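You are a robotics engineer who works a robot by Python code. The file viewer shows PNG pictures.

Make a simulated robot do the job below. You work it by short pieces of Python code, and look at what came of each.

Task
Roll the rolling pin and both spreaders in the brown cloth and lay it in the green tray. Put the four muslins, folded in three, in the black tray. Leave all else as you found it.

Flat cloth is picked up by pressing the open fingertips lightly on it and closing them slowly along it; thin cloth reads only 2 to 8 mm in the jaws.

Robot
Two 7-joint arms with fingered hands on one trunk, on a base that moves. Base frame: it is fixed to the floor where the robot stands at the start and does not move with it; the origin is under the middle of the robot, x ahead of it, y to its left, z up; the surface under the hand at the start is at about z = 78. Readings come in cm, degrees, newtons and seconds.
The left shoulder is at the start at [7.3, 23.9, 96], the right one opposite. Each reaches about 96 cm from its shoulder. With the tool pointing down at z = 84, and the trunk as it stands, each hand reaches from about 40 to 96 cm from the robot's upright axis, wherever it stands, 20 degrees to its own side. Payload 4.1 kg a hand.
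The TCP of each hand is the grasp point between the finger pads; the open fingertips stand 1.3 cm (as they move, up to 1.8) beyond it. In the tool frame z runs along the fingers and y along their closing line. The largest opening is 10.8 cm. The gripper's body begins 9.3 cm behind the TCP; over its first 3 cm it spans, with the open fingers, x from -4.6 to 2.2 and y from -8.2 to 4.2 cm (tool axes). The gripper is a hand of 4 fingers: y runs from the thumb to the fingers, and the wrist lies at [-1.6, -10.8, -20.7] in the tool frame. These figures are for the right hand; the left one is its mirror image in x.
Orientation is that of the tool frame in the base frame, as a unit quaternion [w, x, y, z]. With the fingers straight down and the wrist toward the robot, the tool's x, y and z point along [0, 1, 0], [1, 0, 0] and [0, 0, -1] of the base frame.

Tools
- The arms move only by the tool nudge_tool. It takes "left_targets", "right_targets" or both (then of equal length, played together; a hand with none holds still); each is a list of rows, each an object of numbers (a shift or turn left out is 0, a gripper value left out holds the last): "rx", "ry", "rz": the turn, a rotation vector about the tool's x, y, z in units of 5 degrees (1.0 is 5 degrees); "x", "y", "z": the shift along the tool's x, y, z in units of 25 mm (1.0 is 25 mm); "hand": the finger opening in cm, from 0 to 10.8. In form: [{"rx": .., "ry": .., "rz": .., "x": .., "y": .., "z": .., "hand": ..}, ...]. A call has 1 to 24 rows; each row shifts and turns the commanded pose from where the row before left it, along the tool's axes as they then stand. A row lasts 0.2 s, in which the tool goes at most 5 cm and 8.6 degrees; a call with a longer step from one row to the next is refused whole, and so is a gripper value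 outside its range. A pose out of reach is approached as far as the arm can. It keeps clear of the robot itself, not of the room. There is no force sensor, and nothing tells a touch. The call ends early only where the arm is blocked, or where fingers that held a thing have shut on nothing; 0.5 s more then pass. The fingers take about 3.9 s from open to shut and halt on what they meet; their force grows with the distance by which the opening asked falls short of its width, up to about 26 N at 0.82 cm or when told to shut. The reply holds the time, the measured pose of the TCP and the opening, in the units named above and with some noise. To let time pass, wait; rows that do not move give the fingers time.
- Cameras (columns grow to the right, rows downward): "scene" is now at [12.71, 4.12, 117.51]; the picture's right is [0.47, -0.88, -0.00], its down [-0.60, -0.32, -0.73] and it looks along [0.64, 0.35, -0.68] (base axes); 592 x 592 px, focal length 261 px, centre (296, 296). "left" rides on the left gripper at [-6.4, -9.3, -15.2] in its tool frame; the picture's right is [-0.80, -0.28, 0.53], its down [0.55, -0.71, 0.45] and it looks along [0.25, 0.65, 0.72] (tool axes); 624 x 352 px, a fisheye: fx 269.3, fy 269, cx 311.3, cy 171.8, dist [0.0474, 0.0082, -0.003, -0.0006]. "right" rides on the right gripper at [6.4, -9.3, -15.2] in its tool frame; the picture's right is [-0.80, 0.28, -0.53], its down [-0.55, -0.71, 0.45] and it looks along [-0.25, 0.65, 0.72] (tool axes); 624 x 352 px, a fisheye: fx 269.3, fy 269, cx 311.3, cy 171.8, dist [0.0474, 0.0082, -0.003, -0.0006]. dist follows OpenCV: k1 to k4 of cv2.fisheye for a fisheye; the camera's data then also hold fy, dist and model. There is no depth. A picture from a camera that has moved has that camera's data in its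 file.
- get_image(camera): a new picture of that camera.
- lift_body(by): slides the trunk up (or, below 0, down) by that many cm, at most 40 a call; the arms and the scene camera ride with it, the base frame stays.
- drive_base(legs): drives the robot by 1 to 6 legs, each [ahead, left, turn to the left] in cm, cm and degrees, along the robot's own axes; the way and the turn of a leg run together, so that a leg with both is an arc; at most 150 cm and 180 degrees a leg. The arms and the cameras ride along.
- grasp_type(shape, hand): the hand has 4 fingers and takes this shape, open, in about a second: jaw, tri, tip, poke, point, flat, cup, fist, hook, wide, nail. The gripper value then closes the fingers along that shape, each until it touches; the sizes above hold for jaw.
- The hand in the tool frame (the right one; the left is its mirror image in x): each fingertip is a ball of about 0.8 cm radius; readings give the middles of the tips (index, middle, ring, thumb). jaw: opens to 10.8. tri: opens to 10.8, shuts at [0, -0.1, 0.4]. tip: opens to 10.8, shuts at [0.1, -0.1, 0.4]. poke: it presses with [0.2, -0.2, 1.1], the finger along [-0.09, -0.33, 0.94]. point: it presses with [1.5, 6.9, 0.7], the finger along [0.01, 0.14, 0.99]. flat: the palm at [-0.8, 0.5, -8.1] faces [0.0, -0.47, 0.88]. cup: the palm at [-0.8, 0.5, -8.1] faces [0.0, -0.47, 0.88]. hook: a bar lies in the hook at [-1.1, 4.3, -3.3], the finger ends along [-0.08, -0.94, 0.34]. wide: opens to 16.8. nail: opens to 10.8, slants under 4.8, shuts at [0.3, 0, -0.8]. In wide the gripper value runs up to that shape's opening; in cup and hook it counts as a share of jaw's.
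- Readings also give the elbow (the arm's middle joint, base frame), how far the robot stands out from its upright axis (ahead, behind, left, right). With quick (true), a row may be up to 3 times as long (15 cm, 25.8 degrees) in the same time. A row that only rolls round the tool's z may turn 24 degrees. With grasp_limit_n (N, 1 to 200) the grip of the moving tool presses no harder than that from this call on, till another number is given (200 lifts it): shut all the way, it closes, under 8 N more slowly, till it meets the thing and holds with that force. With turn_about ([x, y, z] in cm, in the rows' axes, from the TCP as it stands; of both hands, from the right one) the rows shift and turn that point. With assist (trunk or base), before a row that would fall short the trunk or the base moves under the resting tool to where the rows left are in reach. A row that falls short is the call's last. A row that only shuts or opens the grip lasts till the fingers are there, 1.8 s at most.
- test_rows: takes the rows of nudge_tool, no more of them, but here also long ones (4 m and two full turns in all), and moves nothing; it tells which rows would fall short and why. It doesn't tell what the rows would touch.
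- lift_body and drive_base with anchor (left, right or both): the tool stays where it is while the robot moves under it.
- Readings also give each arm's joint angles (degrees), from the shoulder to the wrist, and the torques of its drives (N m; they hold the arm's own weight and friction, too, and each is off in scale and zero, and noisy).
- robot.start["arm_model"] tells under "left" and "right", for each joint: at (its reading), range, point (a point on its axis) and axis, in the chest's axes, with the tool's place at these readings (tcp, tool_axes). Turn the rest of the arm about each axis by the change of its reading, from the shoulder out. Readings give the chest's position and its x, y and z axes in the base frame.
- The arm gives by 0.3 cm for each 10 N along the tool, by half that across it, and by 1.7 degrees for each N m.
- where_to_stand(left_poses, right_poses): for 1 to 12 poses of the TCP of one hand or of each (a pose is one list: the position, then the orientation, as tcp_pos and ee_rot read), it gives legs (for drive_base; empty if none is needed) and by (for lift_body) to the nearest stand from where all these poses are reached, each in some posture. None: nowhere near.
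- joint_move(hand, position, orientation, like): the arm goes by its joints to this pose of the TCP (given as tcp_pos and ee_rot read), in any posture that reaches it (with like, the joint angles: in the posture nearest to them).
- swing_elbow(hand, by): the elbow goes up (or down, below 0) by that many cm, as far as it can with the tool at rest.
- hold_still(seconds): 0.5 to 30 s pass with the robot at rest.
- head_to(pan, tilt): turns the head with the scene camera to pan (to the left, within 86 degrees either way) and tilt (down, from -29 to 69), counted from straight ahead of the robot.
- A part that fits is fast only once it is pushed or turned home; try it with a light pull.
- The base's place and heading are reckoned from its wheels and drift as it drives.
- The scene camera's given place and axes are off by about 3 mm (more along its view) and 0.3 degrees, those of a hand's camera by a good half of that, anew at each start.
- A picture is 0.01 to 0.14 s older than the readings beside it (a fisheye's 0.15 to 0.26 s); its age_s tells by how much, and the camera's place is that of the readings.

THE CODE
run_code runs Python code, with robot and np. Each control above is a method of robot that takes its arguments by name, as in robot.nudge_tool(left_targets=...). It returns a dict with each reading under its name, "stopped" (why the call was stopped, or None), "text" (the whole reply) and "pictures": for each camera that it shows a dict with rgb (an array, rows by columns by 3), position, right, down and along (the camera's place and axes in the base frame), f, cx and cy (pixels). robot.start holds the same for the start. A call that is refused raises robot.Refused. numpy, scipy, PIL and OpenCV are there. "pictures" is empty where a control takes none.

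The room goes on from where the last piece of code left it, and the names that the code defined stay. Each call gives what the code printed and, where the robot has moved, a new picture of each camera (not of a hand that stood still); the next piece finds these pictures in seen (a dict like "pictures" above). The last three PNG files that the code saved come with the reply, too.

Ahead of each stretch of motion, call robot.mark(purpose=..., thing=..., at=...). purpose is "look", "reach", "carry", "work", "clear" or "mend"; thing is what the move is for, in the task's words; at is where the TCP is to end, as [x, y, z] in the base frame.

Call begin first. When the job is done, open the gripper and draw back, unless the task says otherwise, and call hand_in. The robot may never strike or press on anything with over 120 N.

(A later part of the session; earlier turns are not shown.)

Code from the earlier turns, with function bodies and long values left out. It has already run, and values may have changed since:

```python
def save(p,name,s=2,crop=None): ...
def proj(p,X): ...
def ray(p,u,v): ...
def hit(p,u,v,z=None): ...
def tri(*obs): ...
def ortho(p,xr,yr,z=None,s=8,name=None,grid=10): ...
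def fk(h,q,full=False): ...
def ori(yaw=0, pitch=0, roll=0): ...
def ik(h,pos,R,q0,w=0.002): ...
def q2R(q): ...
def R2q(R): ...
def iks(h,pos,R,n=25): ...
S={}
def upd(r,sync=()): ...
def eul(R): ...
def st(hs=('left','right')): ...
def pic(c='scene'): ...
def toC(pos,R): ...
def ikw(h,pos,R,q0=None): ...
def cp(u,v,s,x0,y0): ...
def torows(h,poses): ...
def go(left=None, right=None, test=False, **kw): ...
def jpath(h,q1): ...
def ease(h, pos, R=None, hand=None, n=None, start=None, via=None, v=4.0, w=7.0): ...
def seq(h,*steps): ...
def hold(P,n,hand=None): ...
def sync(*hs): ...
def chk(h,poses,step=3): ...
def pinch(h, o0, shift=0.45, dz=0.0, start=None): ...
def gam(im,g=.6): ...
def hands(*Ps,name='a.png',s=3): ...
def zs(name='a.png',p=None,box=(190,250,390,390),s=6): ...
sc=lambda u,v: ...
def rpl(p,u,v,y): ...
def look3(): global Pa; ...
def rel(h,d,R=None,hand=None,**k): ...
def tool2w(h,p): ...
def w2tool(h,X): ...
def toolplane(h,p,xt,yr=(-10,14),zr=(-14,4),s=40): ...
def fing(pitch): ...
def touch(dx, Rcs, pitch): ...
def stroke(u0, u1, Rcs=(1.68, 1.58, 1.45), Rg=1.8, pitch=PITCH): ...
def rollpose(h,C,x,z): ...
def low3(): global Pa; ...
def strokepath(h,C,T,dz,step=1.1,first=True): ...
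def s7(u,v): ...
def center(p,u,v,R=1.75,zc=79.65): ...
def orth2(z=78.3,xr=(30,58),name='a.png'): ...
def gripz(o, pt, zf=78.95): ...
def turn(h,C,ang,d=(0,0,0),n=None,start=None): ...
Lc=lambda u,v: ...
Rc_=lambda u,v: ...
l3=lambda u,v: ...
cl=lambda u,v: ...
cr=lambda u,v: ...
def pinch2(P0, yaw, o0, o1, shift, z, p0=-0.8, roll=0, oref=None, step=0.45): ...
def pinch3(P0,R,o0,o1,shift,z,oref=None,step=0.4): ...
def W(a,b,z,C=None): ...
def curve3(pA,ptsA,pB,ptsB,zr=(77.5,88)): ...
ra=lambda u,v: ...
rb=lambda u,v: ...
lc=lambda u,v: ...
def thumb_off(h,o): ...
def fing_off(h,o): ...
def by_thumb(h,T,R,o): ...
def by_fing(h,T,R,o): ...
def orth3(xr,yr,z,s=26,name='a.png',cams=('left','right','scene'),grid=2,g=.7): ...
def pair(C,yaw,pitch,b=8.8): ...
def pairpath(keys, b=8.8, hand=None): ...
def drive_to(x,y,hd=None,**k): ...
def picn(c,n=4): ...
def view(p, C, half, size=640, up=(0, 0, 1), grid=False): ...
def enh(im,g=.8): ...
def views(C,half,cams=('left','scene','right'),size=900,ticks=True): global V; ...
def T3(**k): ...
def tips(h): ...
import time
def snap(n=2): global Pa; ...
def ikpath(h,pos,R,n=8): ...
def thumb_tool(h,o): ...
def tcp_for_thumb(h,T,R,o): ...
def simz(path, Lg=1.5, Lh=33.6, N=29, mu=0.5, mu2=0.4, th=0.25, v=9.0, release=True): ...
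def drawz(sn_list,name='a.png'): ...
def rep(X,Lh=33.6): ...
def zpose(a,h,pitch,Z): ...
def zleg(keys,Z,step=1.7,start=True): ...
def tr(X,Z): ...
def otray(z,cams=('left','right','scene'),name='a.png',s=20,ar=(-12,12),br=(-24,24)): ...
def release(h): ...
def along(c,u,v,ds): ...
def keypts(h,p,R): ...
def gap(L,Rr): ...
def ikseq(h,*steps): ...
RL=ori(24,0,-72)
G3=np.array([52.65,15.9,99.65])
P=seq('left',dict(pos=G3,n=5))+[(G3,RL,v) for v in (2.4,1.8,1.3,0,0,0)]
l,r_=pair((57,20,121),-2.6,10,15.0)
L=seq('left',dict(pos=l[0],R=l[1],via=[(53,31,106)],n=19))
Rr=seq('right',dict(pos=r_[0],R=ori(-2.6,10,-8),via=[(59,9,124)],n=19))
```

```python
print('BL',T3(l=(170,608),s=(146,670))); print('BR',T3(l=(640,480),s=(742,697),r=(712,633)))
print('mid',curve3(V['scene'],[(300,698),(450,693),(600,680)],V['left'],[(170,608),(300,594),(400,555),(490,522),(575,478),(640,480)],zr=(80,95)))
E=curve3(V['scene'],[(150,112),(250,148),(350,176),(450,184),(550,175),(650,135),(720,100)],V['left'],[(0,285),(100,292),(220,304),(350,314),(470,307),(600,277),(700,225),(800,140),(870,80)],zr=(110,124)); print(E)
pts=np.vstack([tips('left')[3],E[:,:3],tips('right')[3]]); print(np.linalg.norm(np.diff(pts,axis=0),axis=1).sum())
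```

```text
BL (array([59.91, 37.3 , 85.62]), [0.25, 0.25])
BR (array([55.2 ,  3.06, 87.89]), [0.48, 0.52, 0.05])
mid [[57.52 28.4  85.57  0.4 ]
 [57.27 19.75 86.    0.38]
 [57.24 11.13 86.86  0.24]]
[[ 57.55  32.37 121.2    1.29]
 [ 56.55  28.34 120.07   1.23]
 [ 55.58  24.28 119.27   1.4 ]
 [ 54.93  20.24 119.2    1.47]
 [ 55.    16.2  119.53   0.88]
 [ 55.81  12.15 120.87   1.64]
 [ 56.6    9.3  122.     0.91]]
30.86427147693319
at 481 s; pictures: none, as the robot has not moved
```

```python
robot.mark(purpose='carry',thing='white muslin',at=[56,-58,121.5])
l,r_=pair((55,20.2,121.5),-2.6,10,15.55)
r=go(seq('left',dict(pos=l[0]+[0,0,0.9],R=l[1],n=4)),seq('right',dict(pos=r_[0]-[0,0,0.9],R=ori(-2.6,10,-8),n=4)))
drive_to(-5,-55.3); st()
time.sleep(2); snap(2); views((57,-58,102),26)
```

```text
[4.21, -78.32, 0.0] None
t 487.6 base [-4.63, -56.07, -2.1] chest [-4.39, -55.92, 122.15]
left [56.74, -42.82, 122.39] [-2.3 10.  -0. ] open 0.0 err [0. 0. 0.] q [78.0, 59.0, -47.0, 130.0, 59.0, -100.0, 79.0] elb [35.8, -10.0, 127.0]
right [55.52, -73.73, 120.64] [-2.3 10.2 -7.9] open 0.0 err [0. 0. 0.] q [137.0, 63.0, -125.0, 132.0, 64.0, -59.0, 99.0] elb [22.8, -98.6, 152.1]
at 488 s; pictures: scene, right, left, a.png, b.png, c.png
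```

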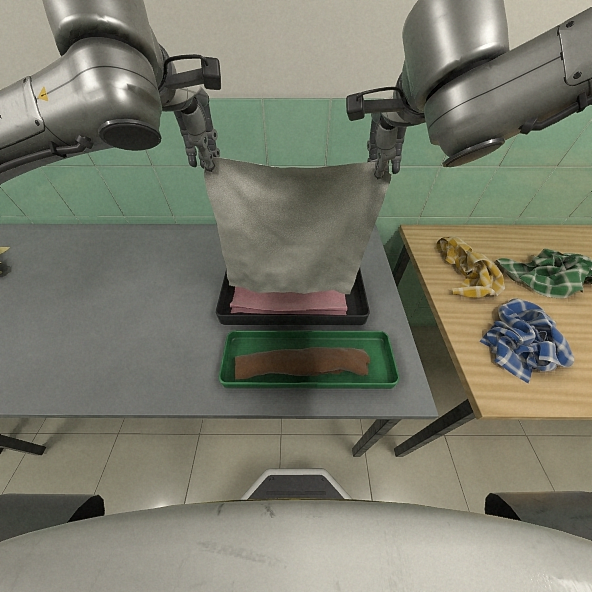

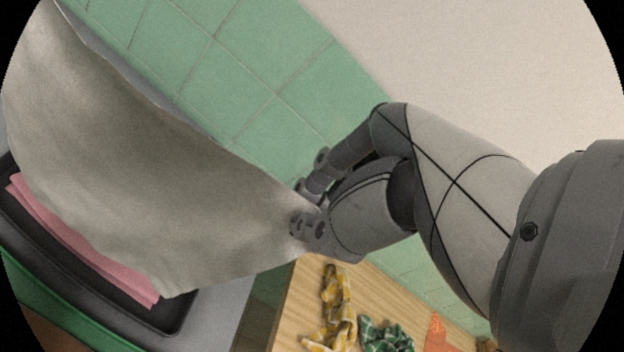

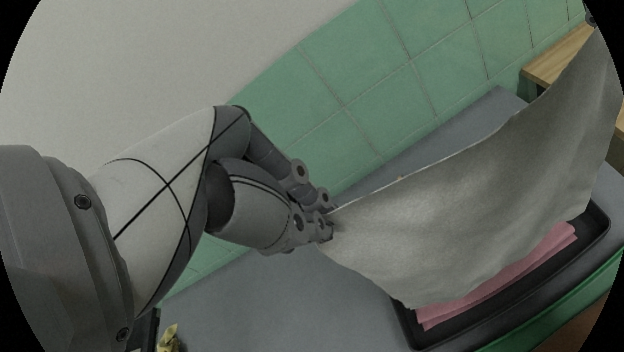

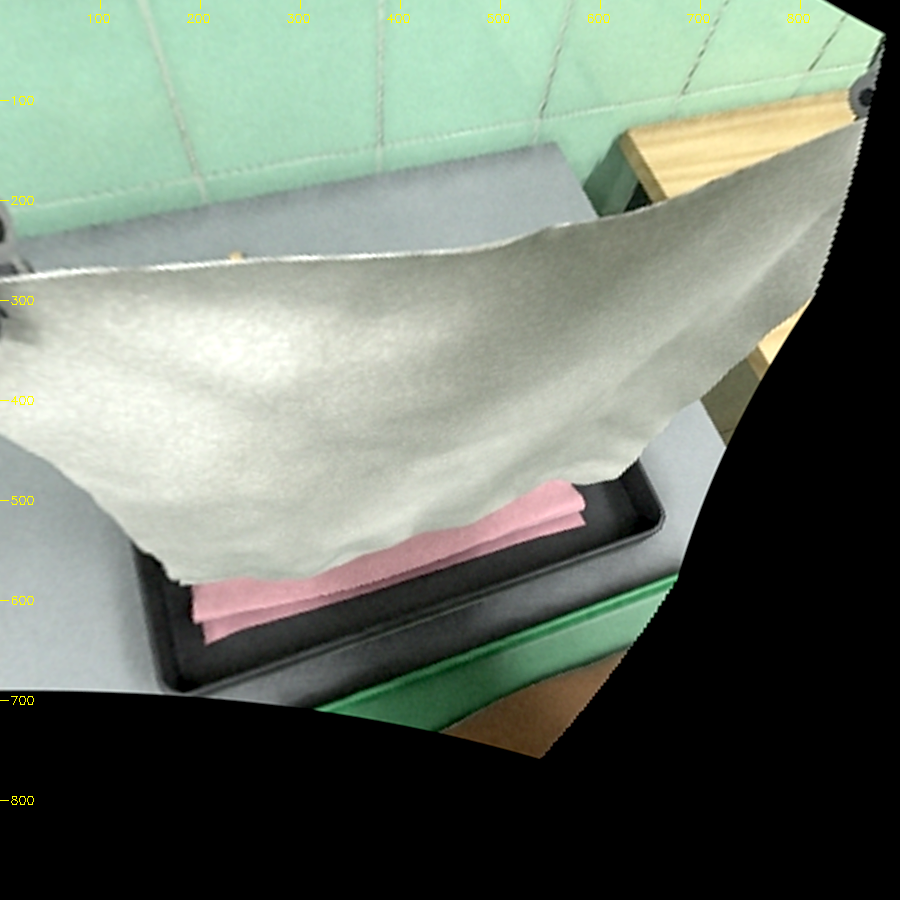

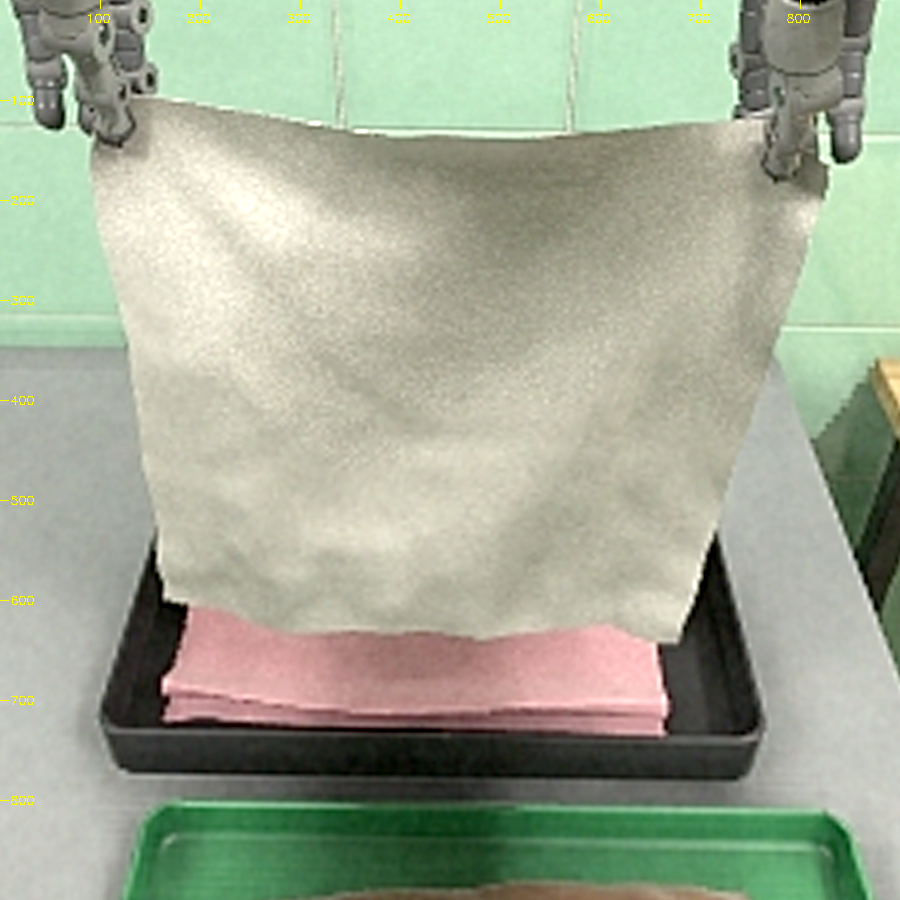

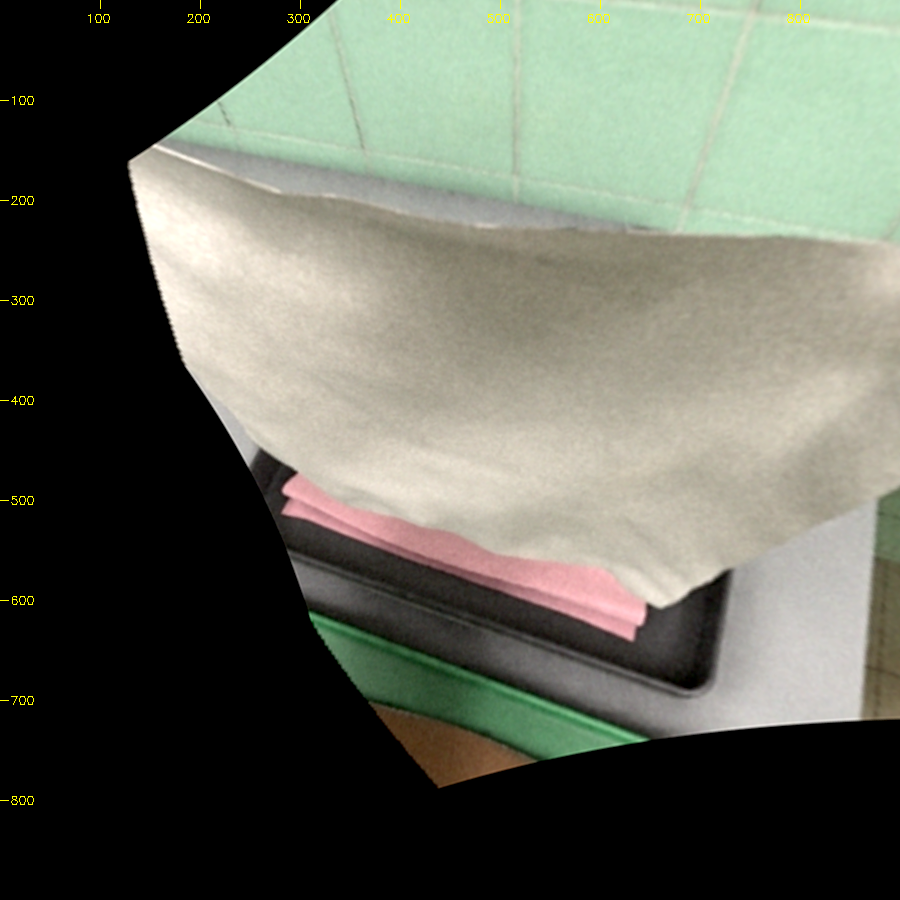

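```python
print('BL',T3(l=(180,583),s=(165,600))); print('BR',T3(l=(618,477),s=(680,642),r=(662,607)))
print('mid',curve3(V['scene'],[(290,634),(400,632),(480,638),(590,627)],V['left'],[(180,583),(310,577),(400,542),(480,518),(560,478),(618,477)],zr=(80,95)))
print('pink hem L',T3(l=(207,643),s=(165,722),r=(282,516)),'R',T3(l=(585,524),s=(668,733),r=(634,641)))
print('pink fold L',T3(l=(196,624),s=(164,690),r=(283,496)),'R',T3(l=(584,509),s=(667,714),r=(642,626)))
print('tray near corners',hit(V['scene'],130,728,83),hit(V['scene'],740,738,83),hit(V['scene'],100,708,83),hit(V['scene'],766,718,83))
```

```text
BL (array([ 59.19, -39.2 ,  87.2 ]), [0.23, 0.23])
BR (array([ 54.92, -73.59,  87.7 ]), [0.64, 0.66, 0.09])
mid [[ 5.675e+01 -4.751e+01  8.636e+01  5.000e-02]
 [ 5.659e+01 -5.482e+01  8.657e+01  9.800e-01]
 [ 5.646e+01 -6.015e+01  8.600e+01  6.000e-01]
 [ 5.672e+01 -6.750e+01  8.664e+01  8.300e-01]]
pink hem L (array([ 55.96, -38.34,  78.  ]), [0.34, 0.27, 0.29]) R (array([ 53.73, -73.42,  78.96]), [0.19, 0.18, 0.11])
pink fold L (array([ 57.55, -38.23,  79.5 ]), [0.24, 0.27, 0.28]) R (array([ 55.01, -73.68,  79.47]), [0.26, 0.36, 0.14])
tray near corners [ 51.90804782 -37.28758072  83.        ] [ 50.316564   -76.76337032  83.        ] [ 53.53219751 -35.0063729   83.        ] [ 51.83310639 -78.83541754  83.        ]
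at 488 s; pictures: none, as the robot has not moved
```

```python
def zpose(a,h,pitch,Z,db=0):
    yw=np.radians(Z['yaw']); C=np.array([Z['c'][0]+a*np.cos(yw)-db*np.sin(yw),Z['c'][1]+a*np.sin(yw)+db*np.cos(yw),Z['floor']+h])
    l,r_=pair(C,Z['yaw'],pitch,Z['b']); k=Z['dz']*min(1,h/15.); e=(Z['dz']-k)*np.array([np.cos(yw),np.sin(yw),0])*(-0.5)
    rl,rr=Z.get('roll',(0,0))
    return (l[0]+[0,0,k/2]-e,ori(Z['yaw'],pitch,rl)),(r_[0]-[0,0,k/2]+e,ori(Z['yaw'],pitch,rr))
def zleg(keys,Z,step=1.5):
    L=[];Rr=[]
    for k0,k1 in zip(keys[:-1],keys[1:]):
        n=max(1,int(round(np.hypot(k1[0]-k0[0],k1[1]-k0[1])/step)))
        for i in range(1,n+1):
            k=np.array(k0)+(np.array(k1)-np.array(k0))*i/n; l,r_=zpose(*k[:3],Z,k[3]); L.append((*l,None)); Rr.append((*r_,None))
    return L,Rr
Z=dict(c=(61.1,-58.1),yaw=-3.0,floor=79.3,b=15.6,dz=1.8,roll=(0,-8)); Lh=34.6
K0=(-7.8,Lh+0.5,8,0);K1=(-4.0,Lh-1.1,7,0);K2=(5.1,Lh-10.3,0,0.3)
l,r_=zpose(*K0[:3],Z)
L=seq('left',dict(pos=l[0],R=l[1],n=6)); Rr=seq('right',dict(pos=r_[0],R=r_[1],n=6))
L2,R2_=zleg([K0,K1,K2],Z); L+=L2; Rr+=R2_
chk('left',L,6); chk('right',Rr,6)
robot.mark(purpose='work',thing='white muslin',at=[66.2,-58.1,103.6])
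r=go(L,Rr); st(); snap(2); otray(79.4)
```

```text
left [ 54. -42. 115.] [70.0, 61.0, -50.0, 137.0, 53.0, -98.0, 82.0] 0.0 [ 34.  -8. 123.]
left [ 61. -42. 111.] [68.0, 56.0, -54.0, 123.0, 50.0, -90.0, 75.0] 0.0 [ 36. -10. 120.]
left [ 67. -42. 104.] [67.0, 50.0, -58.0, 108.0, 49.0, -82.0, 67.0] 0.0 [ 37. -13. 118.]
right [ 52. -73. 114.] [130.0, 61.0, -126.0, 138.0, 54.0, -62.0, 110.0] 0.0 [ 26. -98. 149.]
right [ 59. -74. 109.] [122.0, 55.0, -127.0, 124.0, 55.0, -55.0, 105.0] 0.0 [ 31. -96. 146.]
right [ 65. -74. 103.] [114.0, 47.0, -127.0, 109.0, 60.0, -48.0, 99.0] 0.0 [ 35. -93. 142.]
t 492.1 base [-4.63, -56.07, -2.1] chest [-4.2, -55.93, 122.18]
left [67.11, -42.48, 104.45] [-3.  -0.2 -0. ] open 0.0 err [ 0.08  0.01 -0.05] q [67.0, 50.0, -58.0, 109.0, 49.0, -83.0, 68.0] elb [37.2, -12.6, 117.9]
right [65.43, -73.59, 102.68] [-3.1 -0.1 -8.3] open 0.0 err [ 0.04  0.06 -0.02] q [112.0, 49.0, -123.0, 110.0, 59.0, -51.0, 98.0] elb [34.9, -94.2, 141.11]
at 493 s; pictures: scene, right, left, a.png
```

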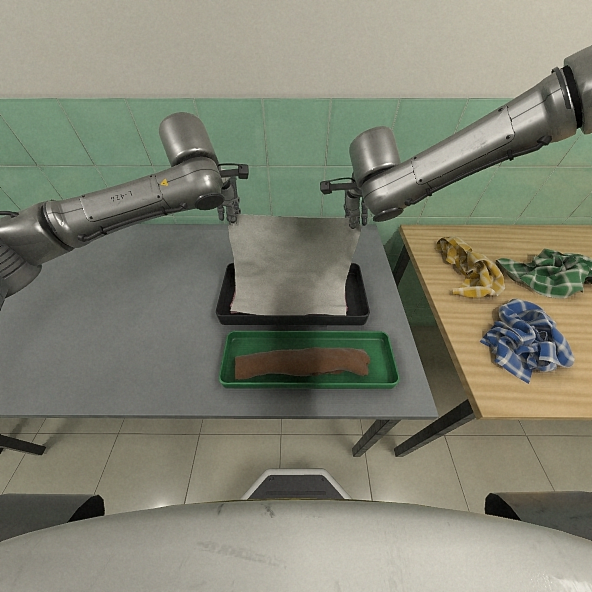

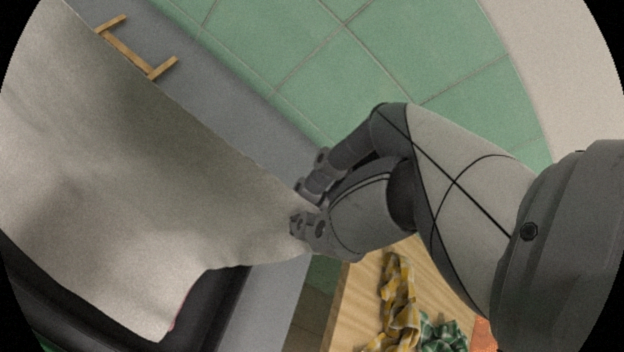

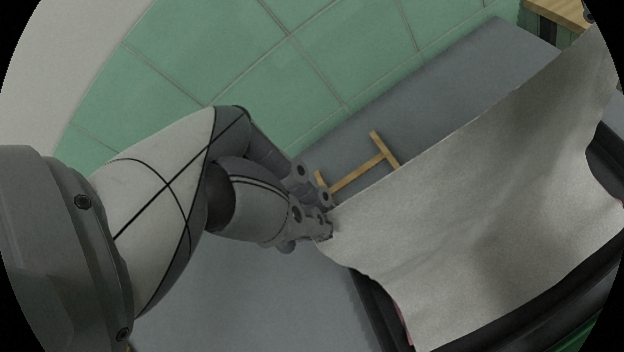

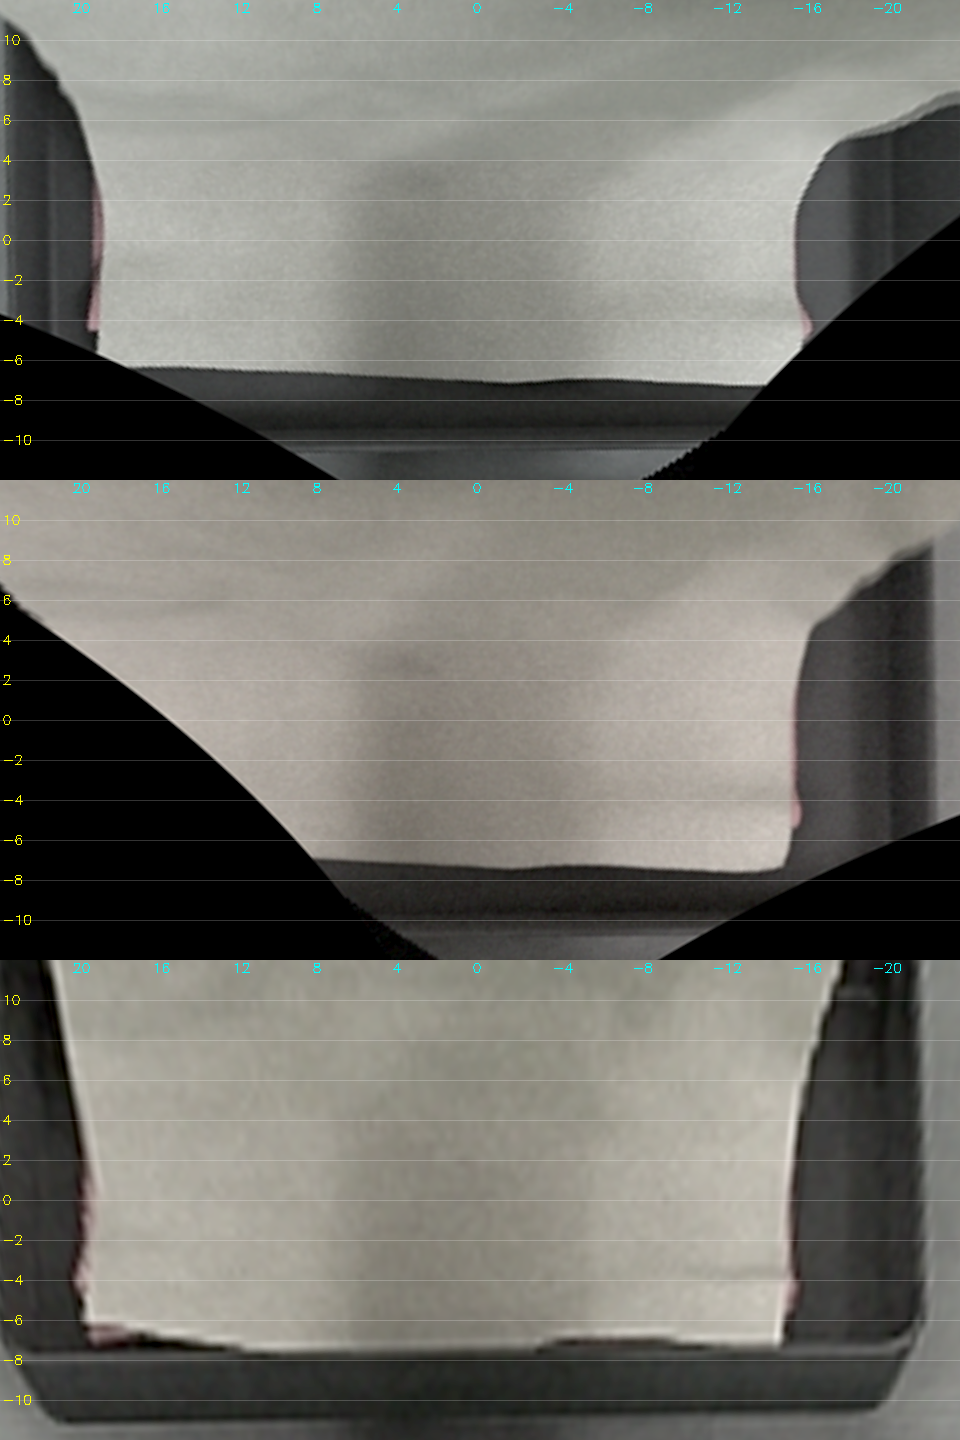

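```python
K3=(-7.8,Lh-22.0,0,1.3);K4=(3.0,2.9,-14,1.7)
L,Rr=zleg([K2,K3,K4],Z)
robot.mark(purpose='work',thing='white muslin',at=[64.2,-56.6,82.2])
r=go(L,Rr); st(); snap(2); otray(80.2)
```

```text
t 497.9 base [-4.63, -56.07, -2.1] chest [-4.2, -55.9, 122.08]
left [65.79, -41.09, 82.41] [ -3.2 -14.2  -0.3] open 0.0 err [ 0.06 -0.07  0.04] q [55.0, 42.0, -66.0, 92.0, 48.0, -71.0, 62.0] elb [35.7, -15.0, 108.5]
right [62.63, -71.96, 82.06] [ -2.7 -14.2  -8.3] open 0.0 err [-0.01  0.14  0.03] q [93.0, 36.0, -123.0, 96.0, 62.0, -47.0, 96.0] elb [40.2, -90.4, 127.3]
at 498 s; pictures: scene, right, left, a.png
```

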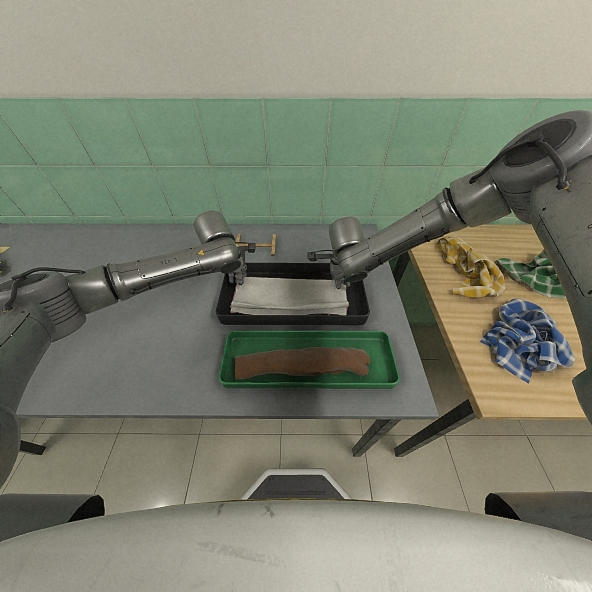

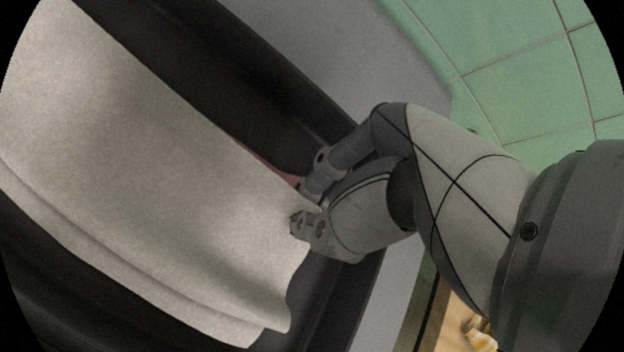

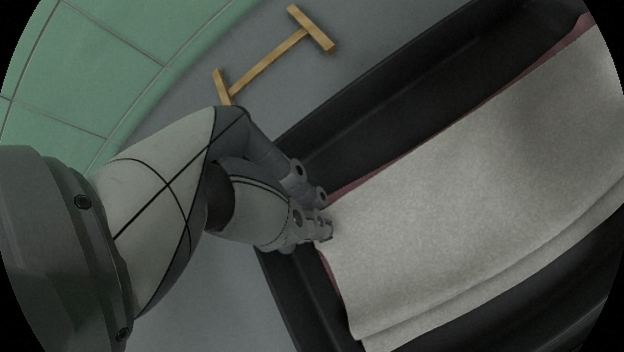

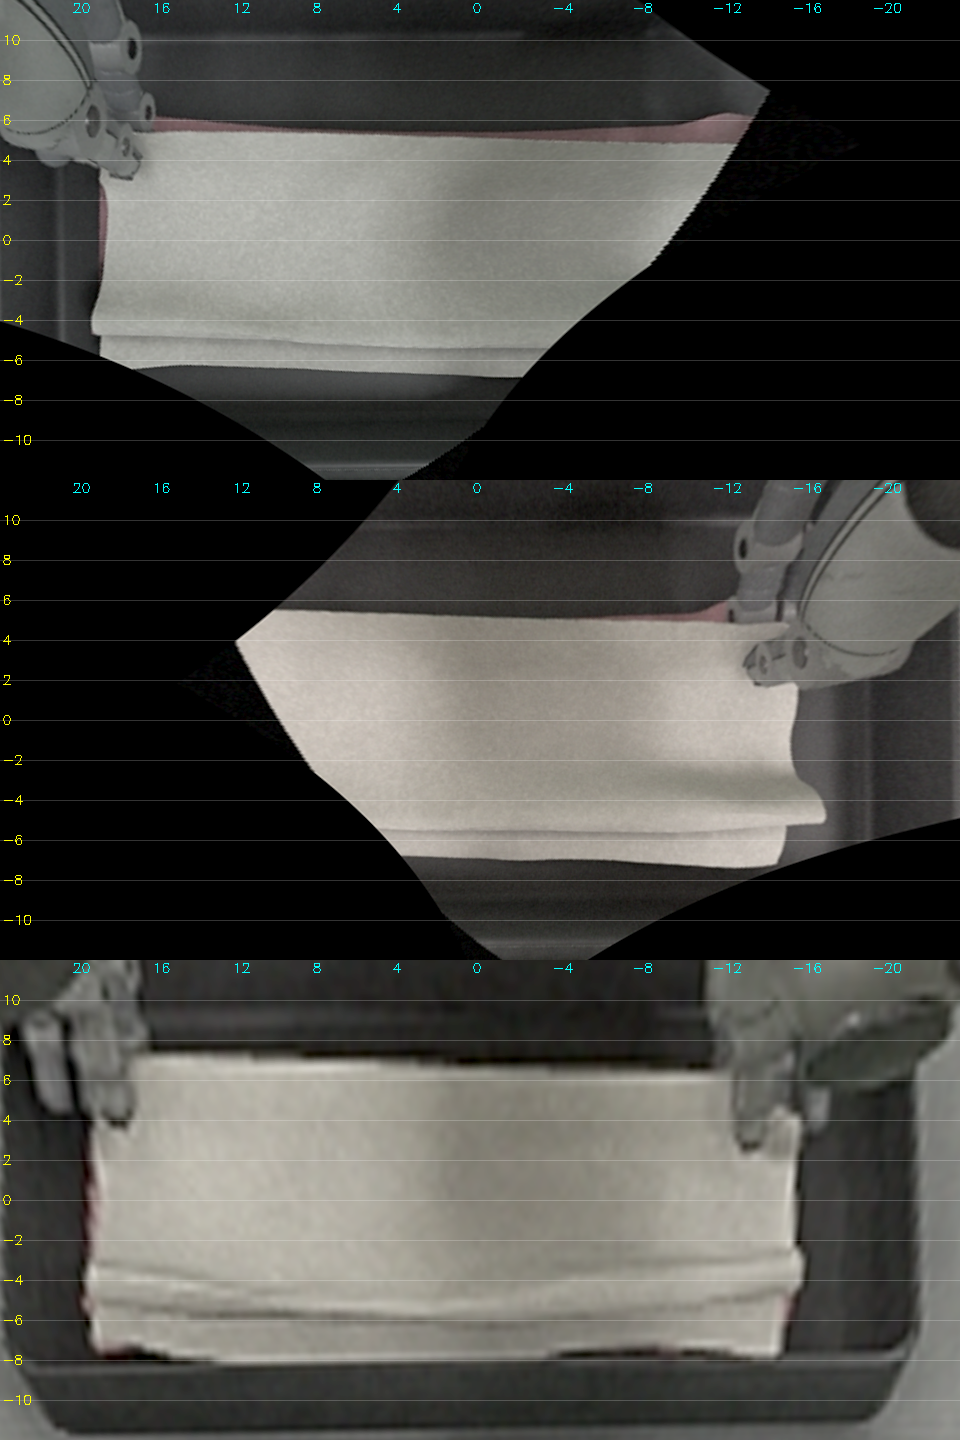

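```python
robot.mark(purpose='clear',thing='white muslin',at=[65,-57,87])
r=go(release('left'),release('right')); st(); snap(2); otray(80.2)
```

```text
t 501.1 base [-4.63, -56.07, -2.1] chest [-4.25, -55.91, 122.2]
left [66.73, -41.06, 87.43] [ -3.3 -14.   -0.2] open 4.35 err [ 0.1  -0.04  0.06] q [59.0, 44.0, -64.0, 94.0, 52.0, -74.0, 61.0] elb [36.7, -14.7, 111.3]
right [63.54, -72.07, 87.07] [ -2.7 -14.1  -8.2] open 4.35 err [-0.    0.03  0.04] q [98.0, 38.0, -122.0, 98.0, 67.0, -48.0, 92.0] elb [39.6, -90.7, 131.0]
at 501 s; pictures: scene, right, left, a.png
```

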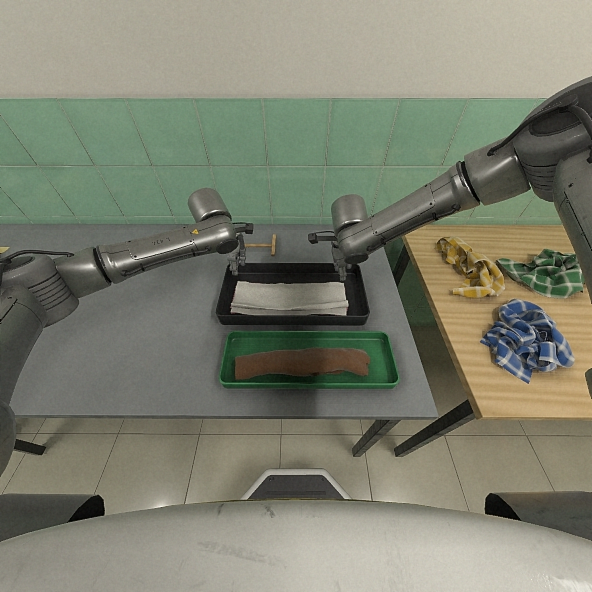

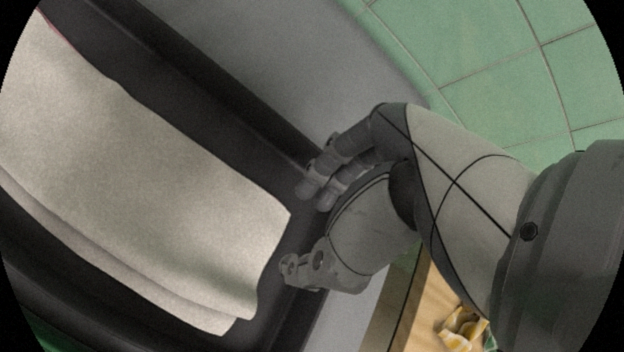

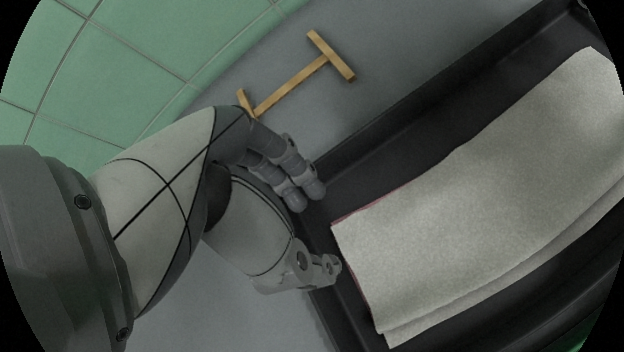

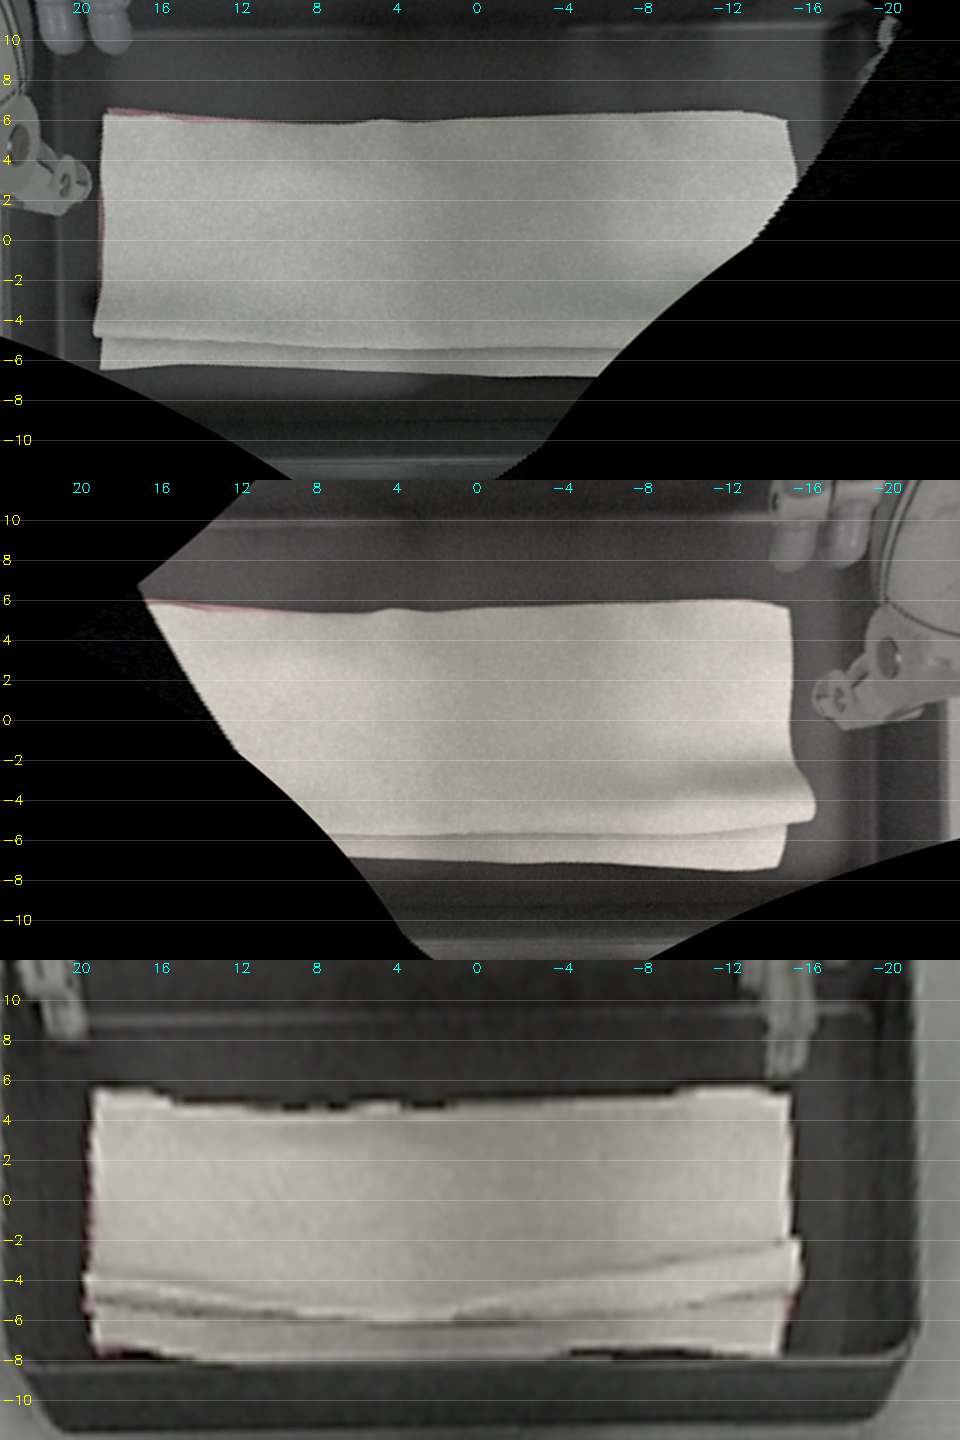

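```python
robot.mark(purpose='reach',thing='blue muslin',at=[52,56,97])
l,r_=pair((53,-56,97),-2.4,0,17)
r=go(seq('left',dict(pos=l[0]+[0,3,0],R=l[1],via=[(65,-40,95)],n=6)),seq('right',dict(pos=r_[0]+[0,3,0],R=r_[1],via=[(62,-72,95)],n=6)))
drive_to(-6,38); st()
snap(4); views((49,57,80),15)
```

```text
[-4.82, 93.96, 0.0] None
t 507.8 base [-6.12, 38.39, -2.4] chest [-5.77, 38.25, 122.11]
left [52.42, 58.12, 97.04] [-2.5 -0.2 -0. ] open 4.35 err [0. 0. 0.] q [50.0, 65.0, -59.0, 134.0, 38.0, -82.0, 79.0] elb [26.7, 91.0, 114.9]
right [50.92, 24.31, 97.02] [-2.3 -0.1 -0.1] open 4.35 err [0. 0. 0.] q [102.0, 55.0, -120.0, 132.0, 38.0, -62.0, 120.0] elb [32.9, -5.0, 136.1]
at 508 s; pictures: scene, right, left, a.png, b.png, c.png
```

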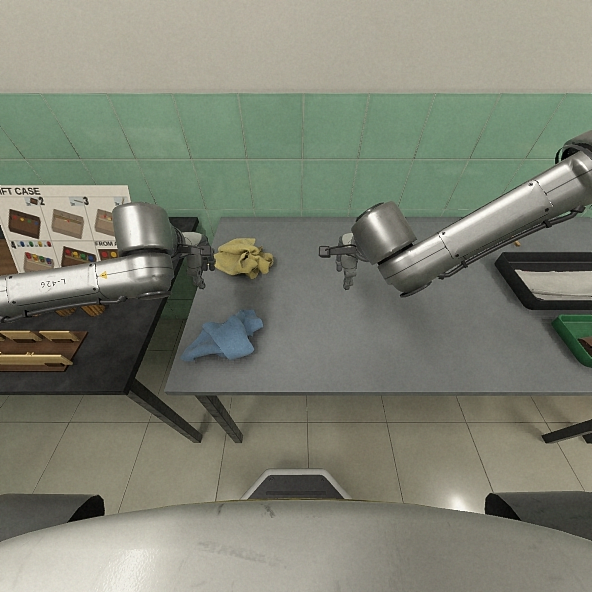

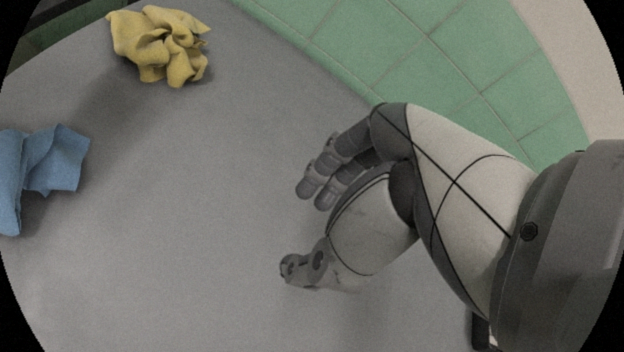

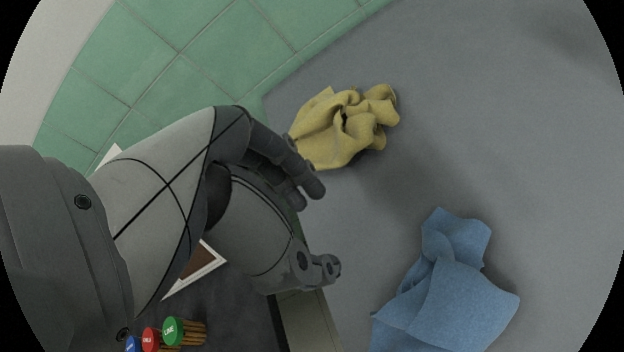

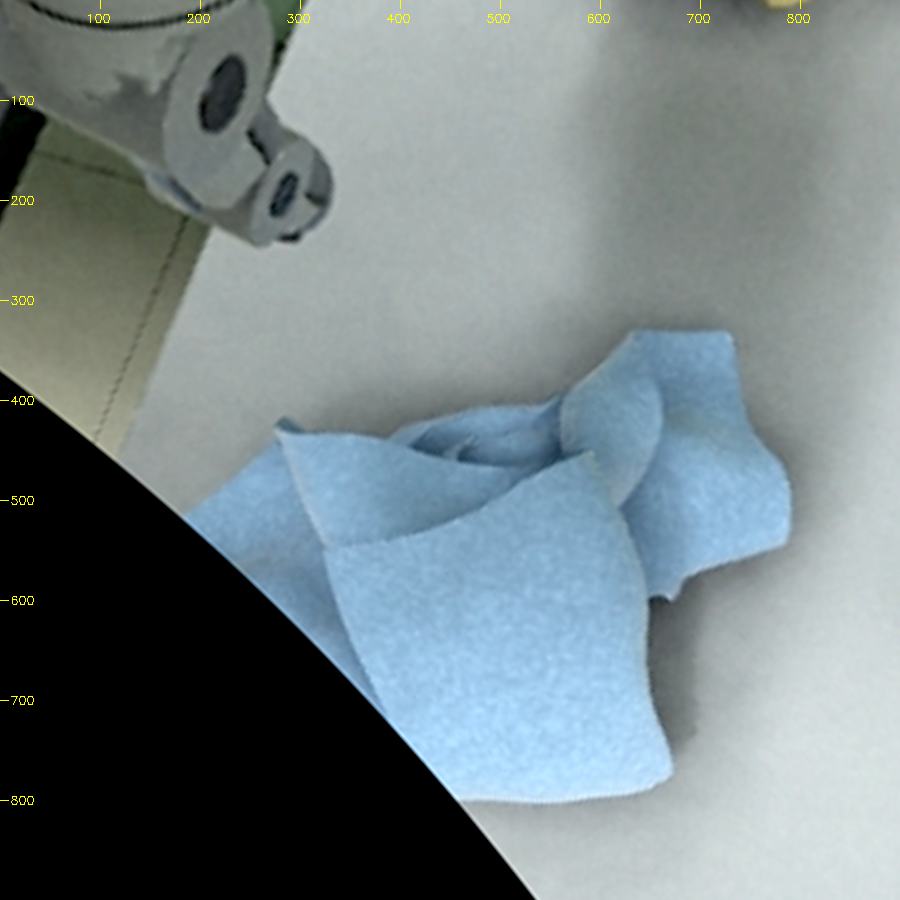

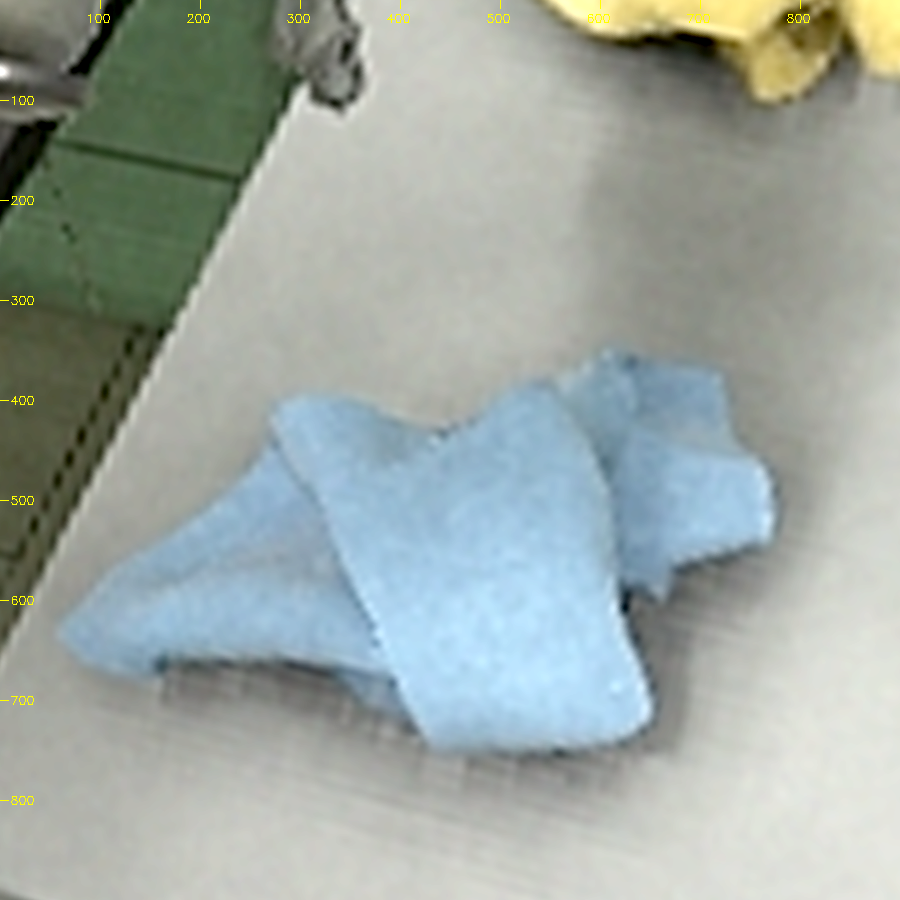

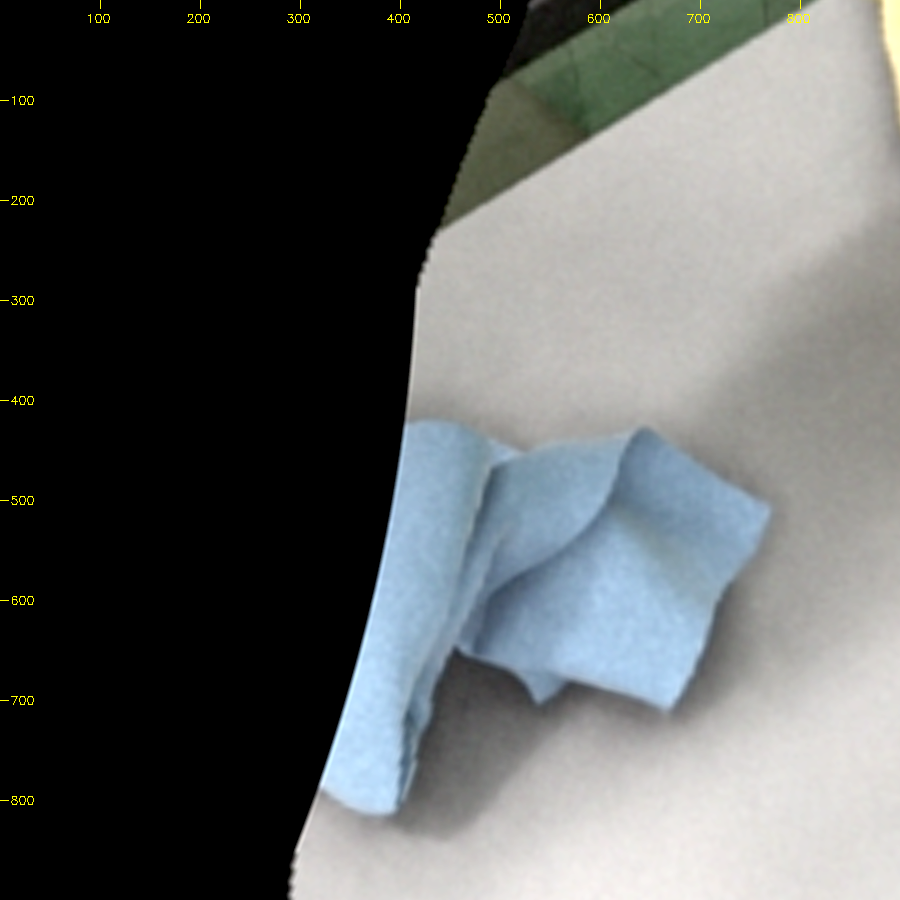

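```python
import time
st()
```

```text
t 507.8 base [-6.12, 38.39, -2.4] chest [-5.77, 38.25, 122.11]
left [52.42, 58.12, 97.04] [-2.5 -0.2 -0. ] open 4.35 err [0. 0. 0.] q [50.0, 65.0, -59.0, 134.0, 38.0, -82.0, 79.0] elb [26.7, 91.0, 114.9]
right [50.92, 24.31, 97.02] [-2.3 -0.1 -0.1] open 4.35 err [0. 0. 0.] q [102.0, 55.0, -120.0, 132.0, 38.0, -62.0, 120.0] elb [32.9, -5.0, 136.1]
at 508 s; pictures: none, as the robot has not moved
```

```python
snap(3); views((49,57,80),15)
```

```text
at 508 s; pictures: a.png, b.png, c.png
```

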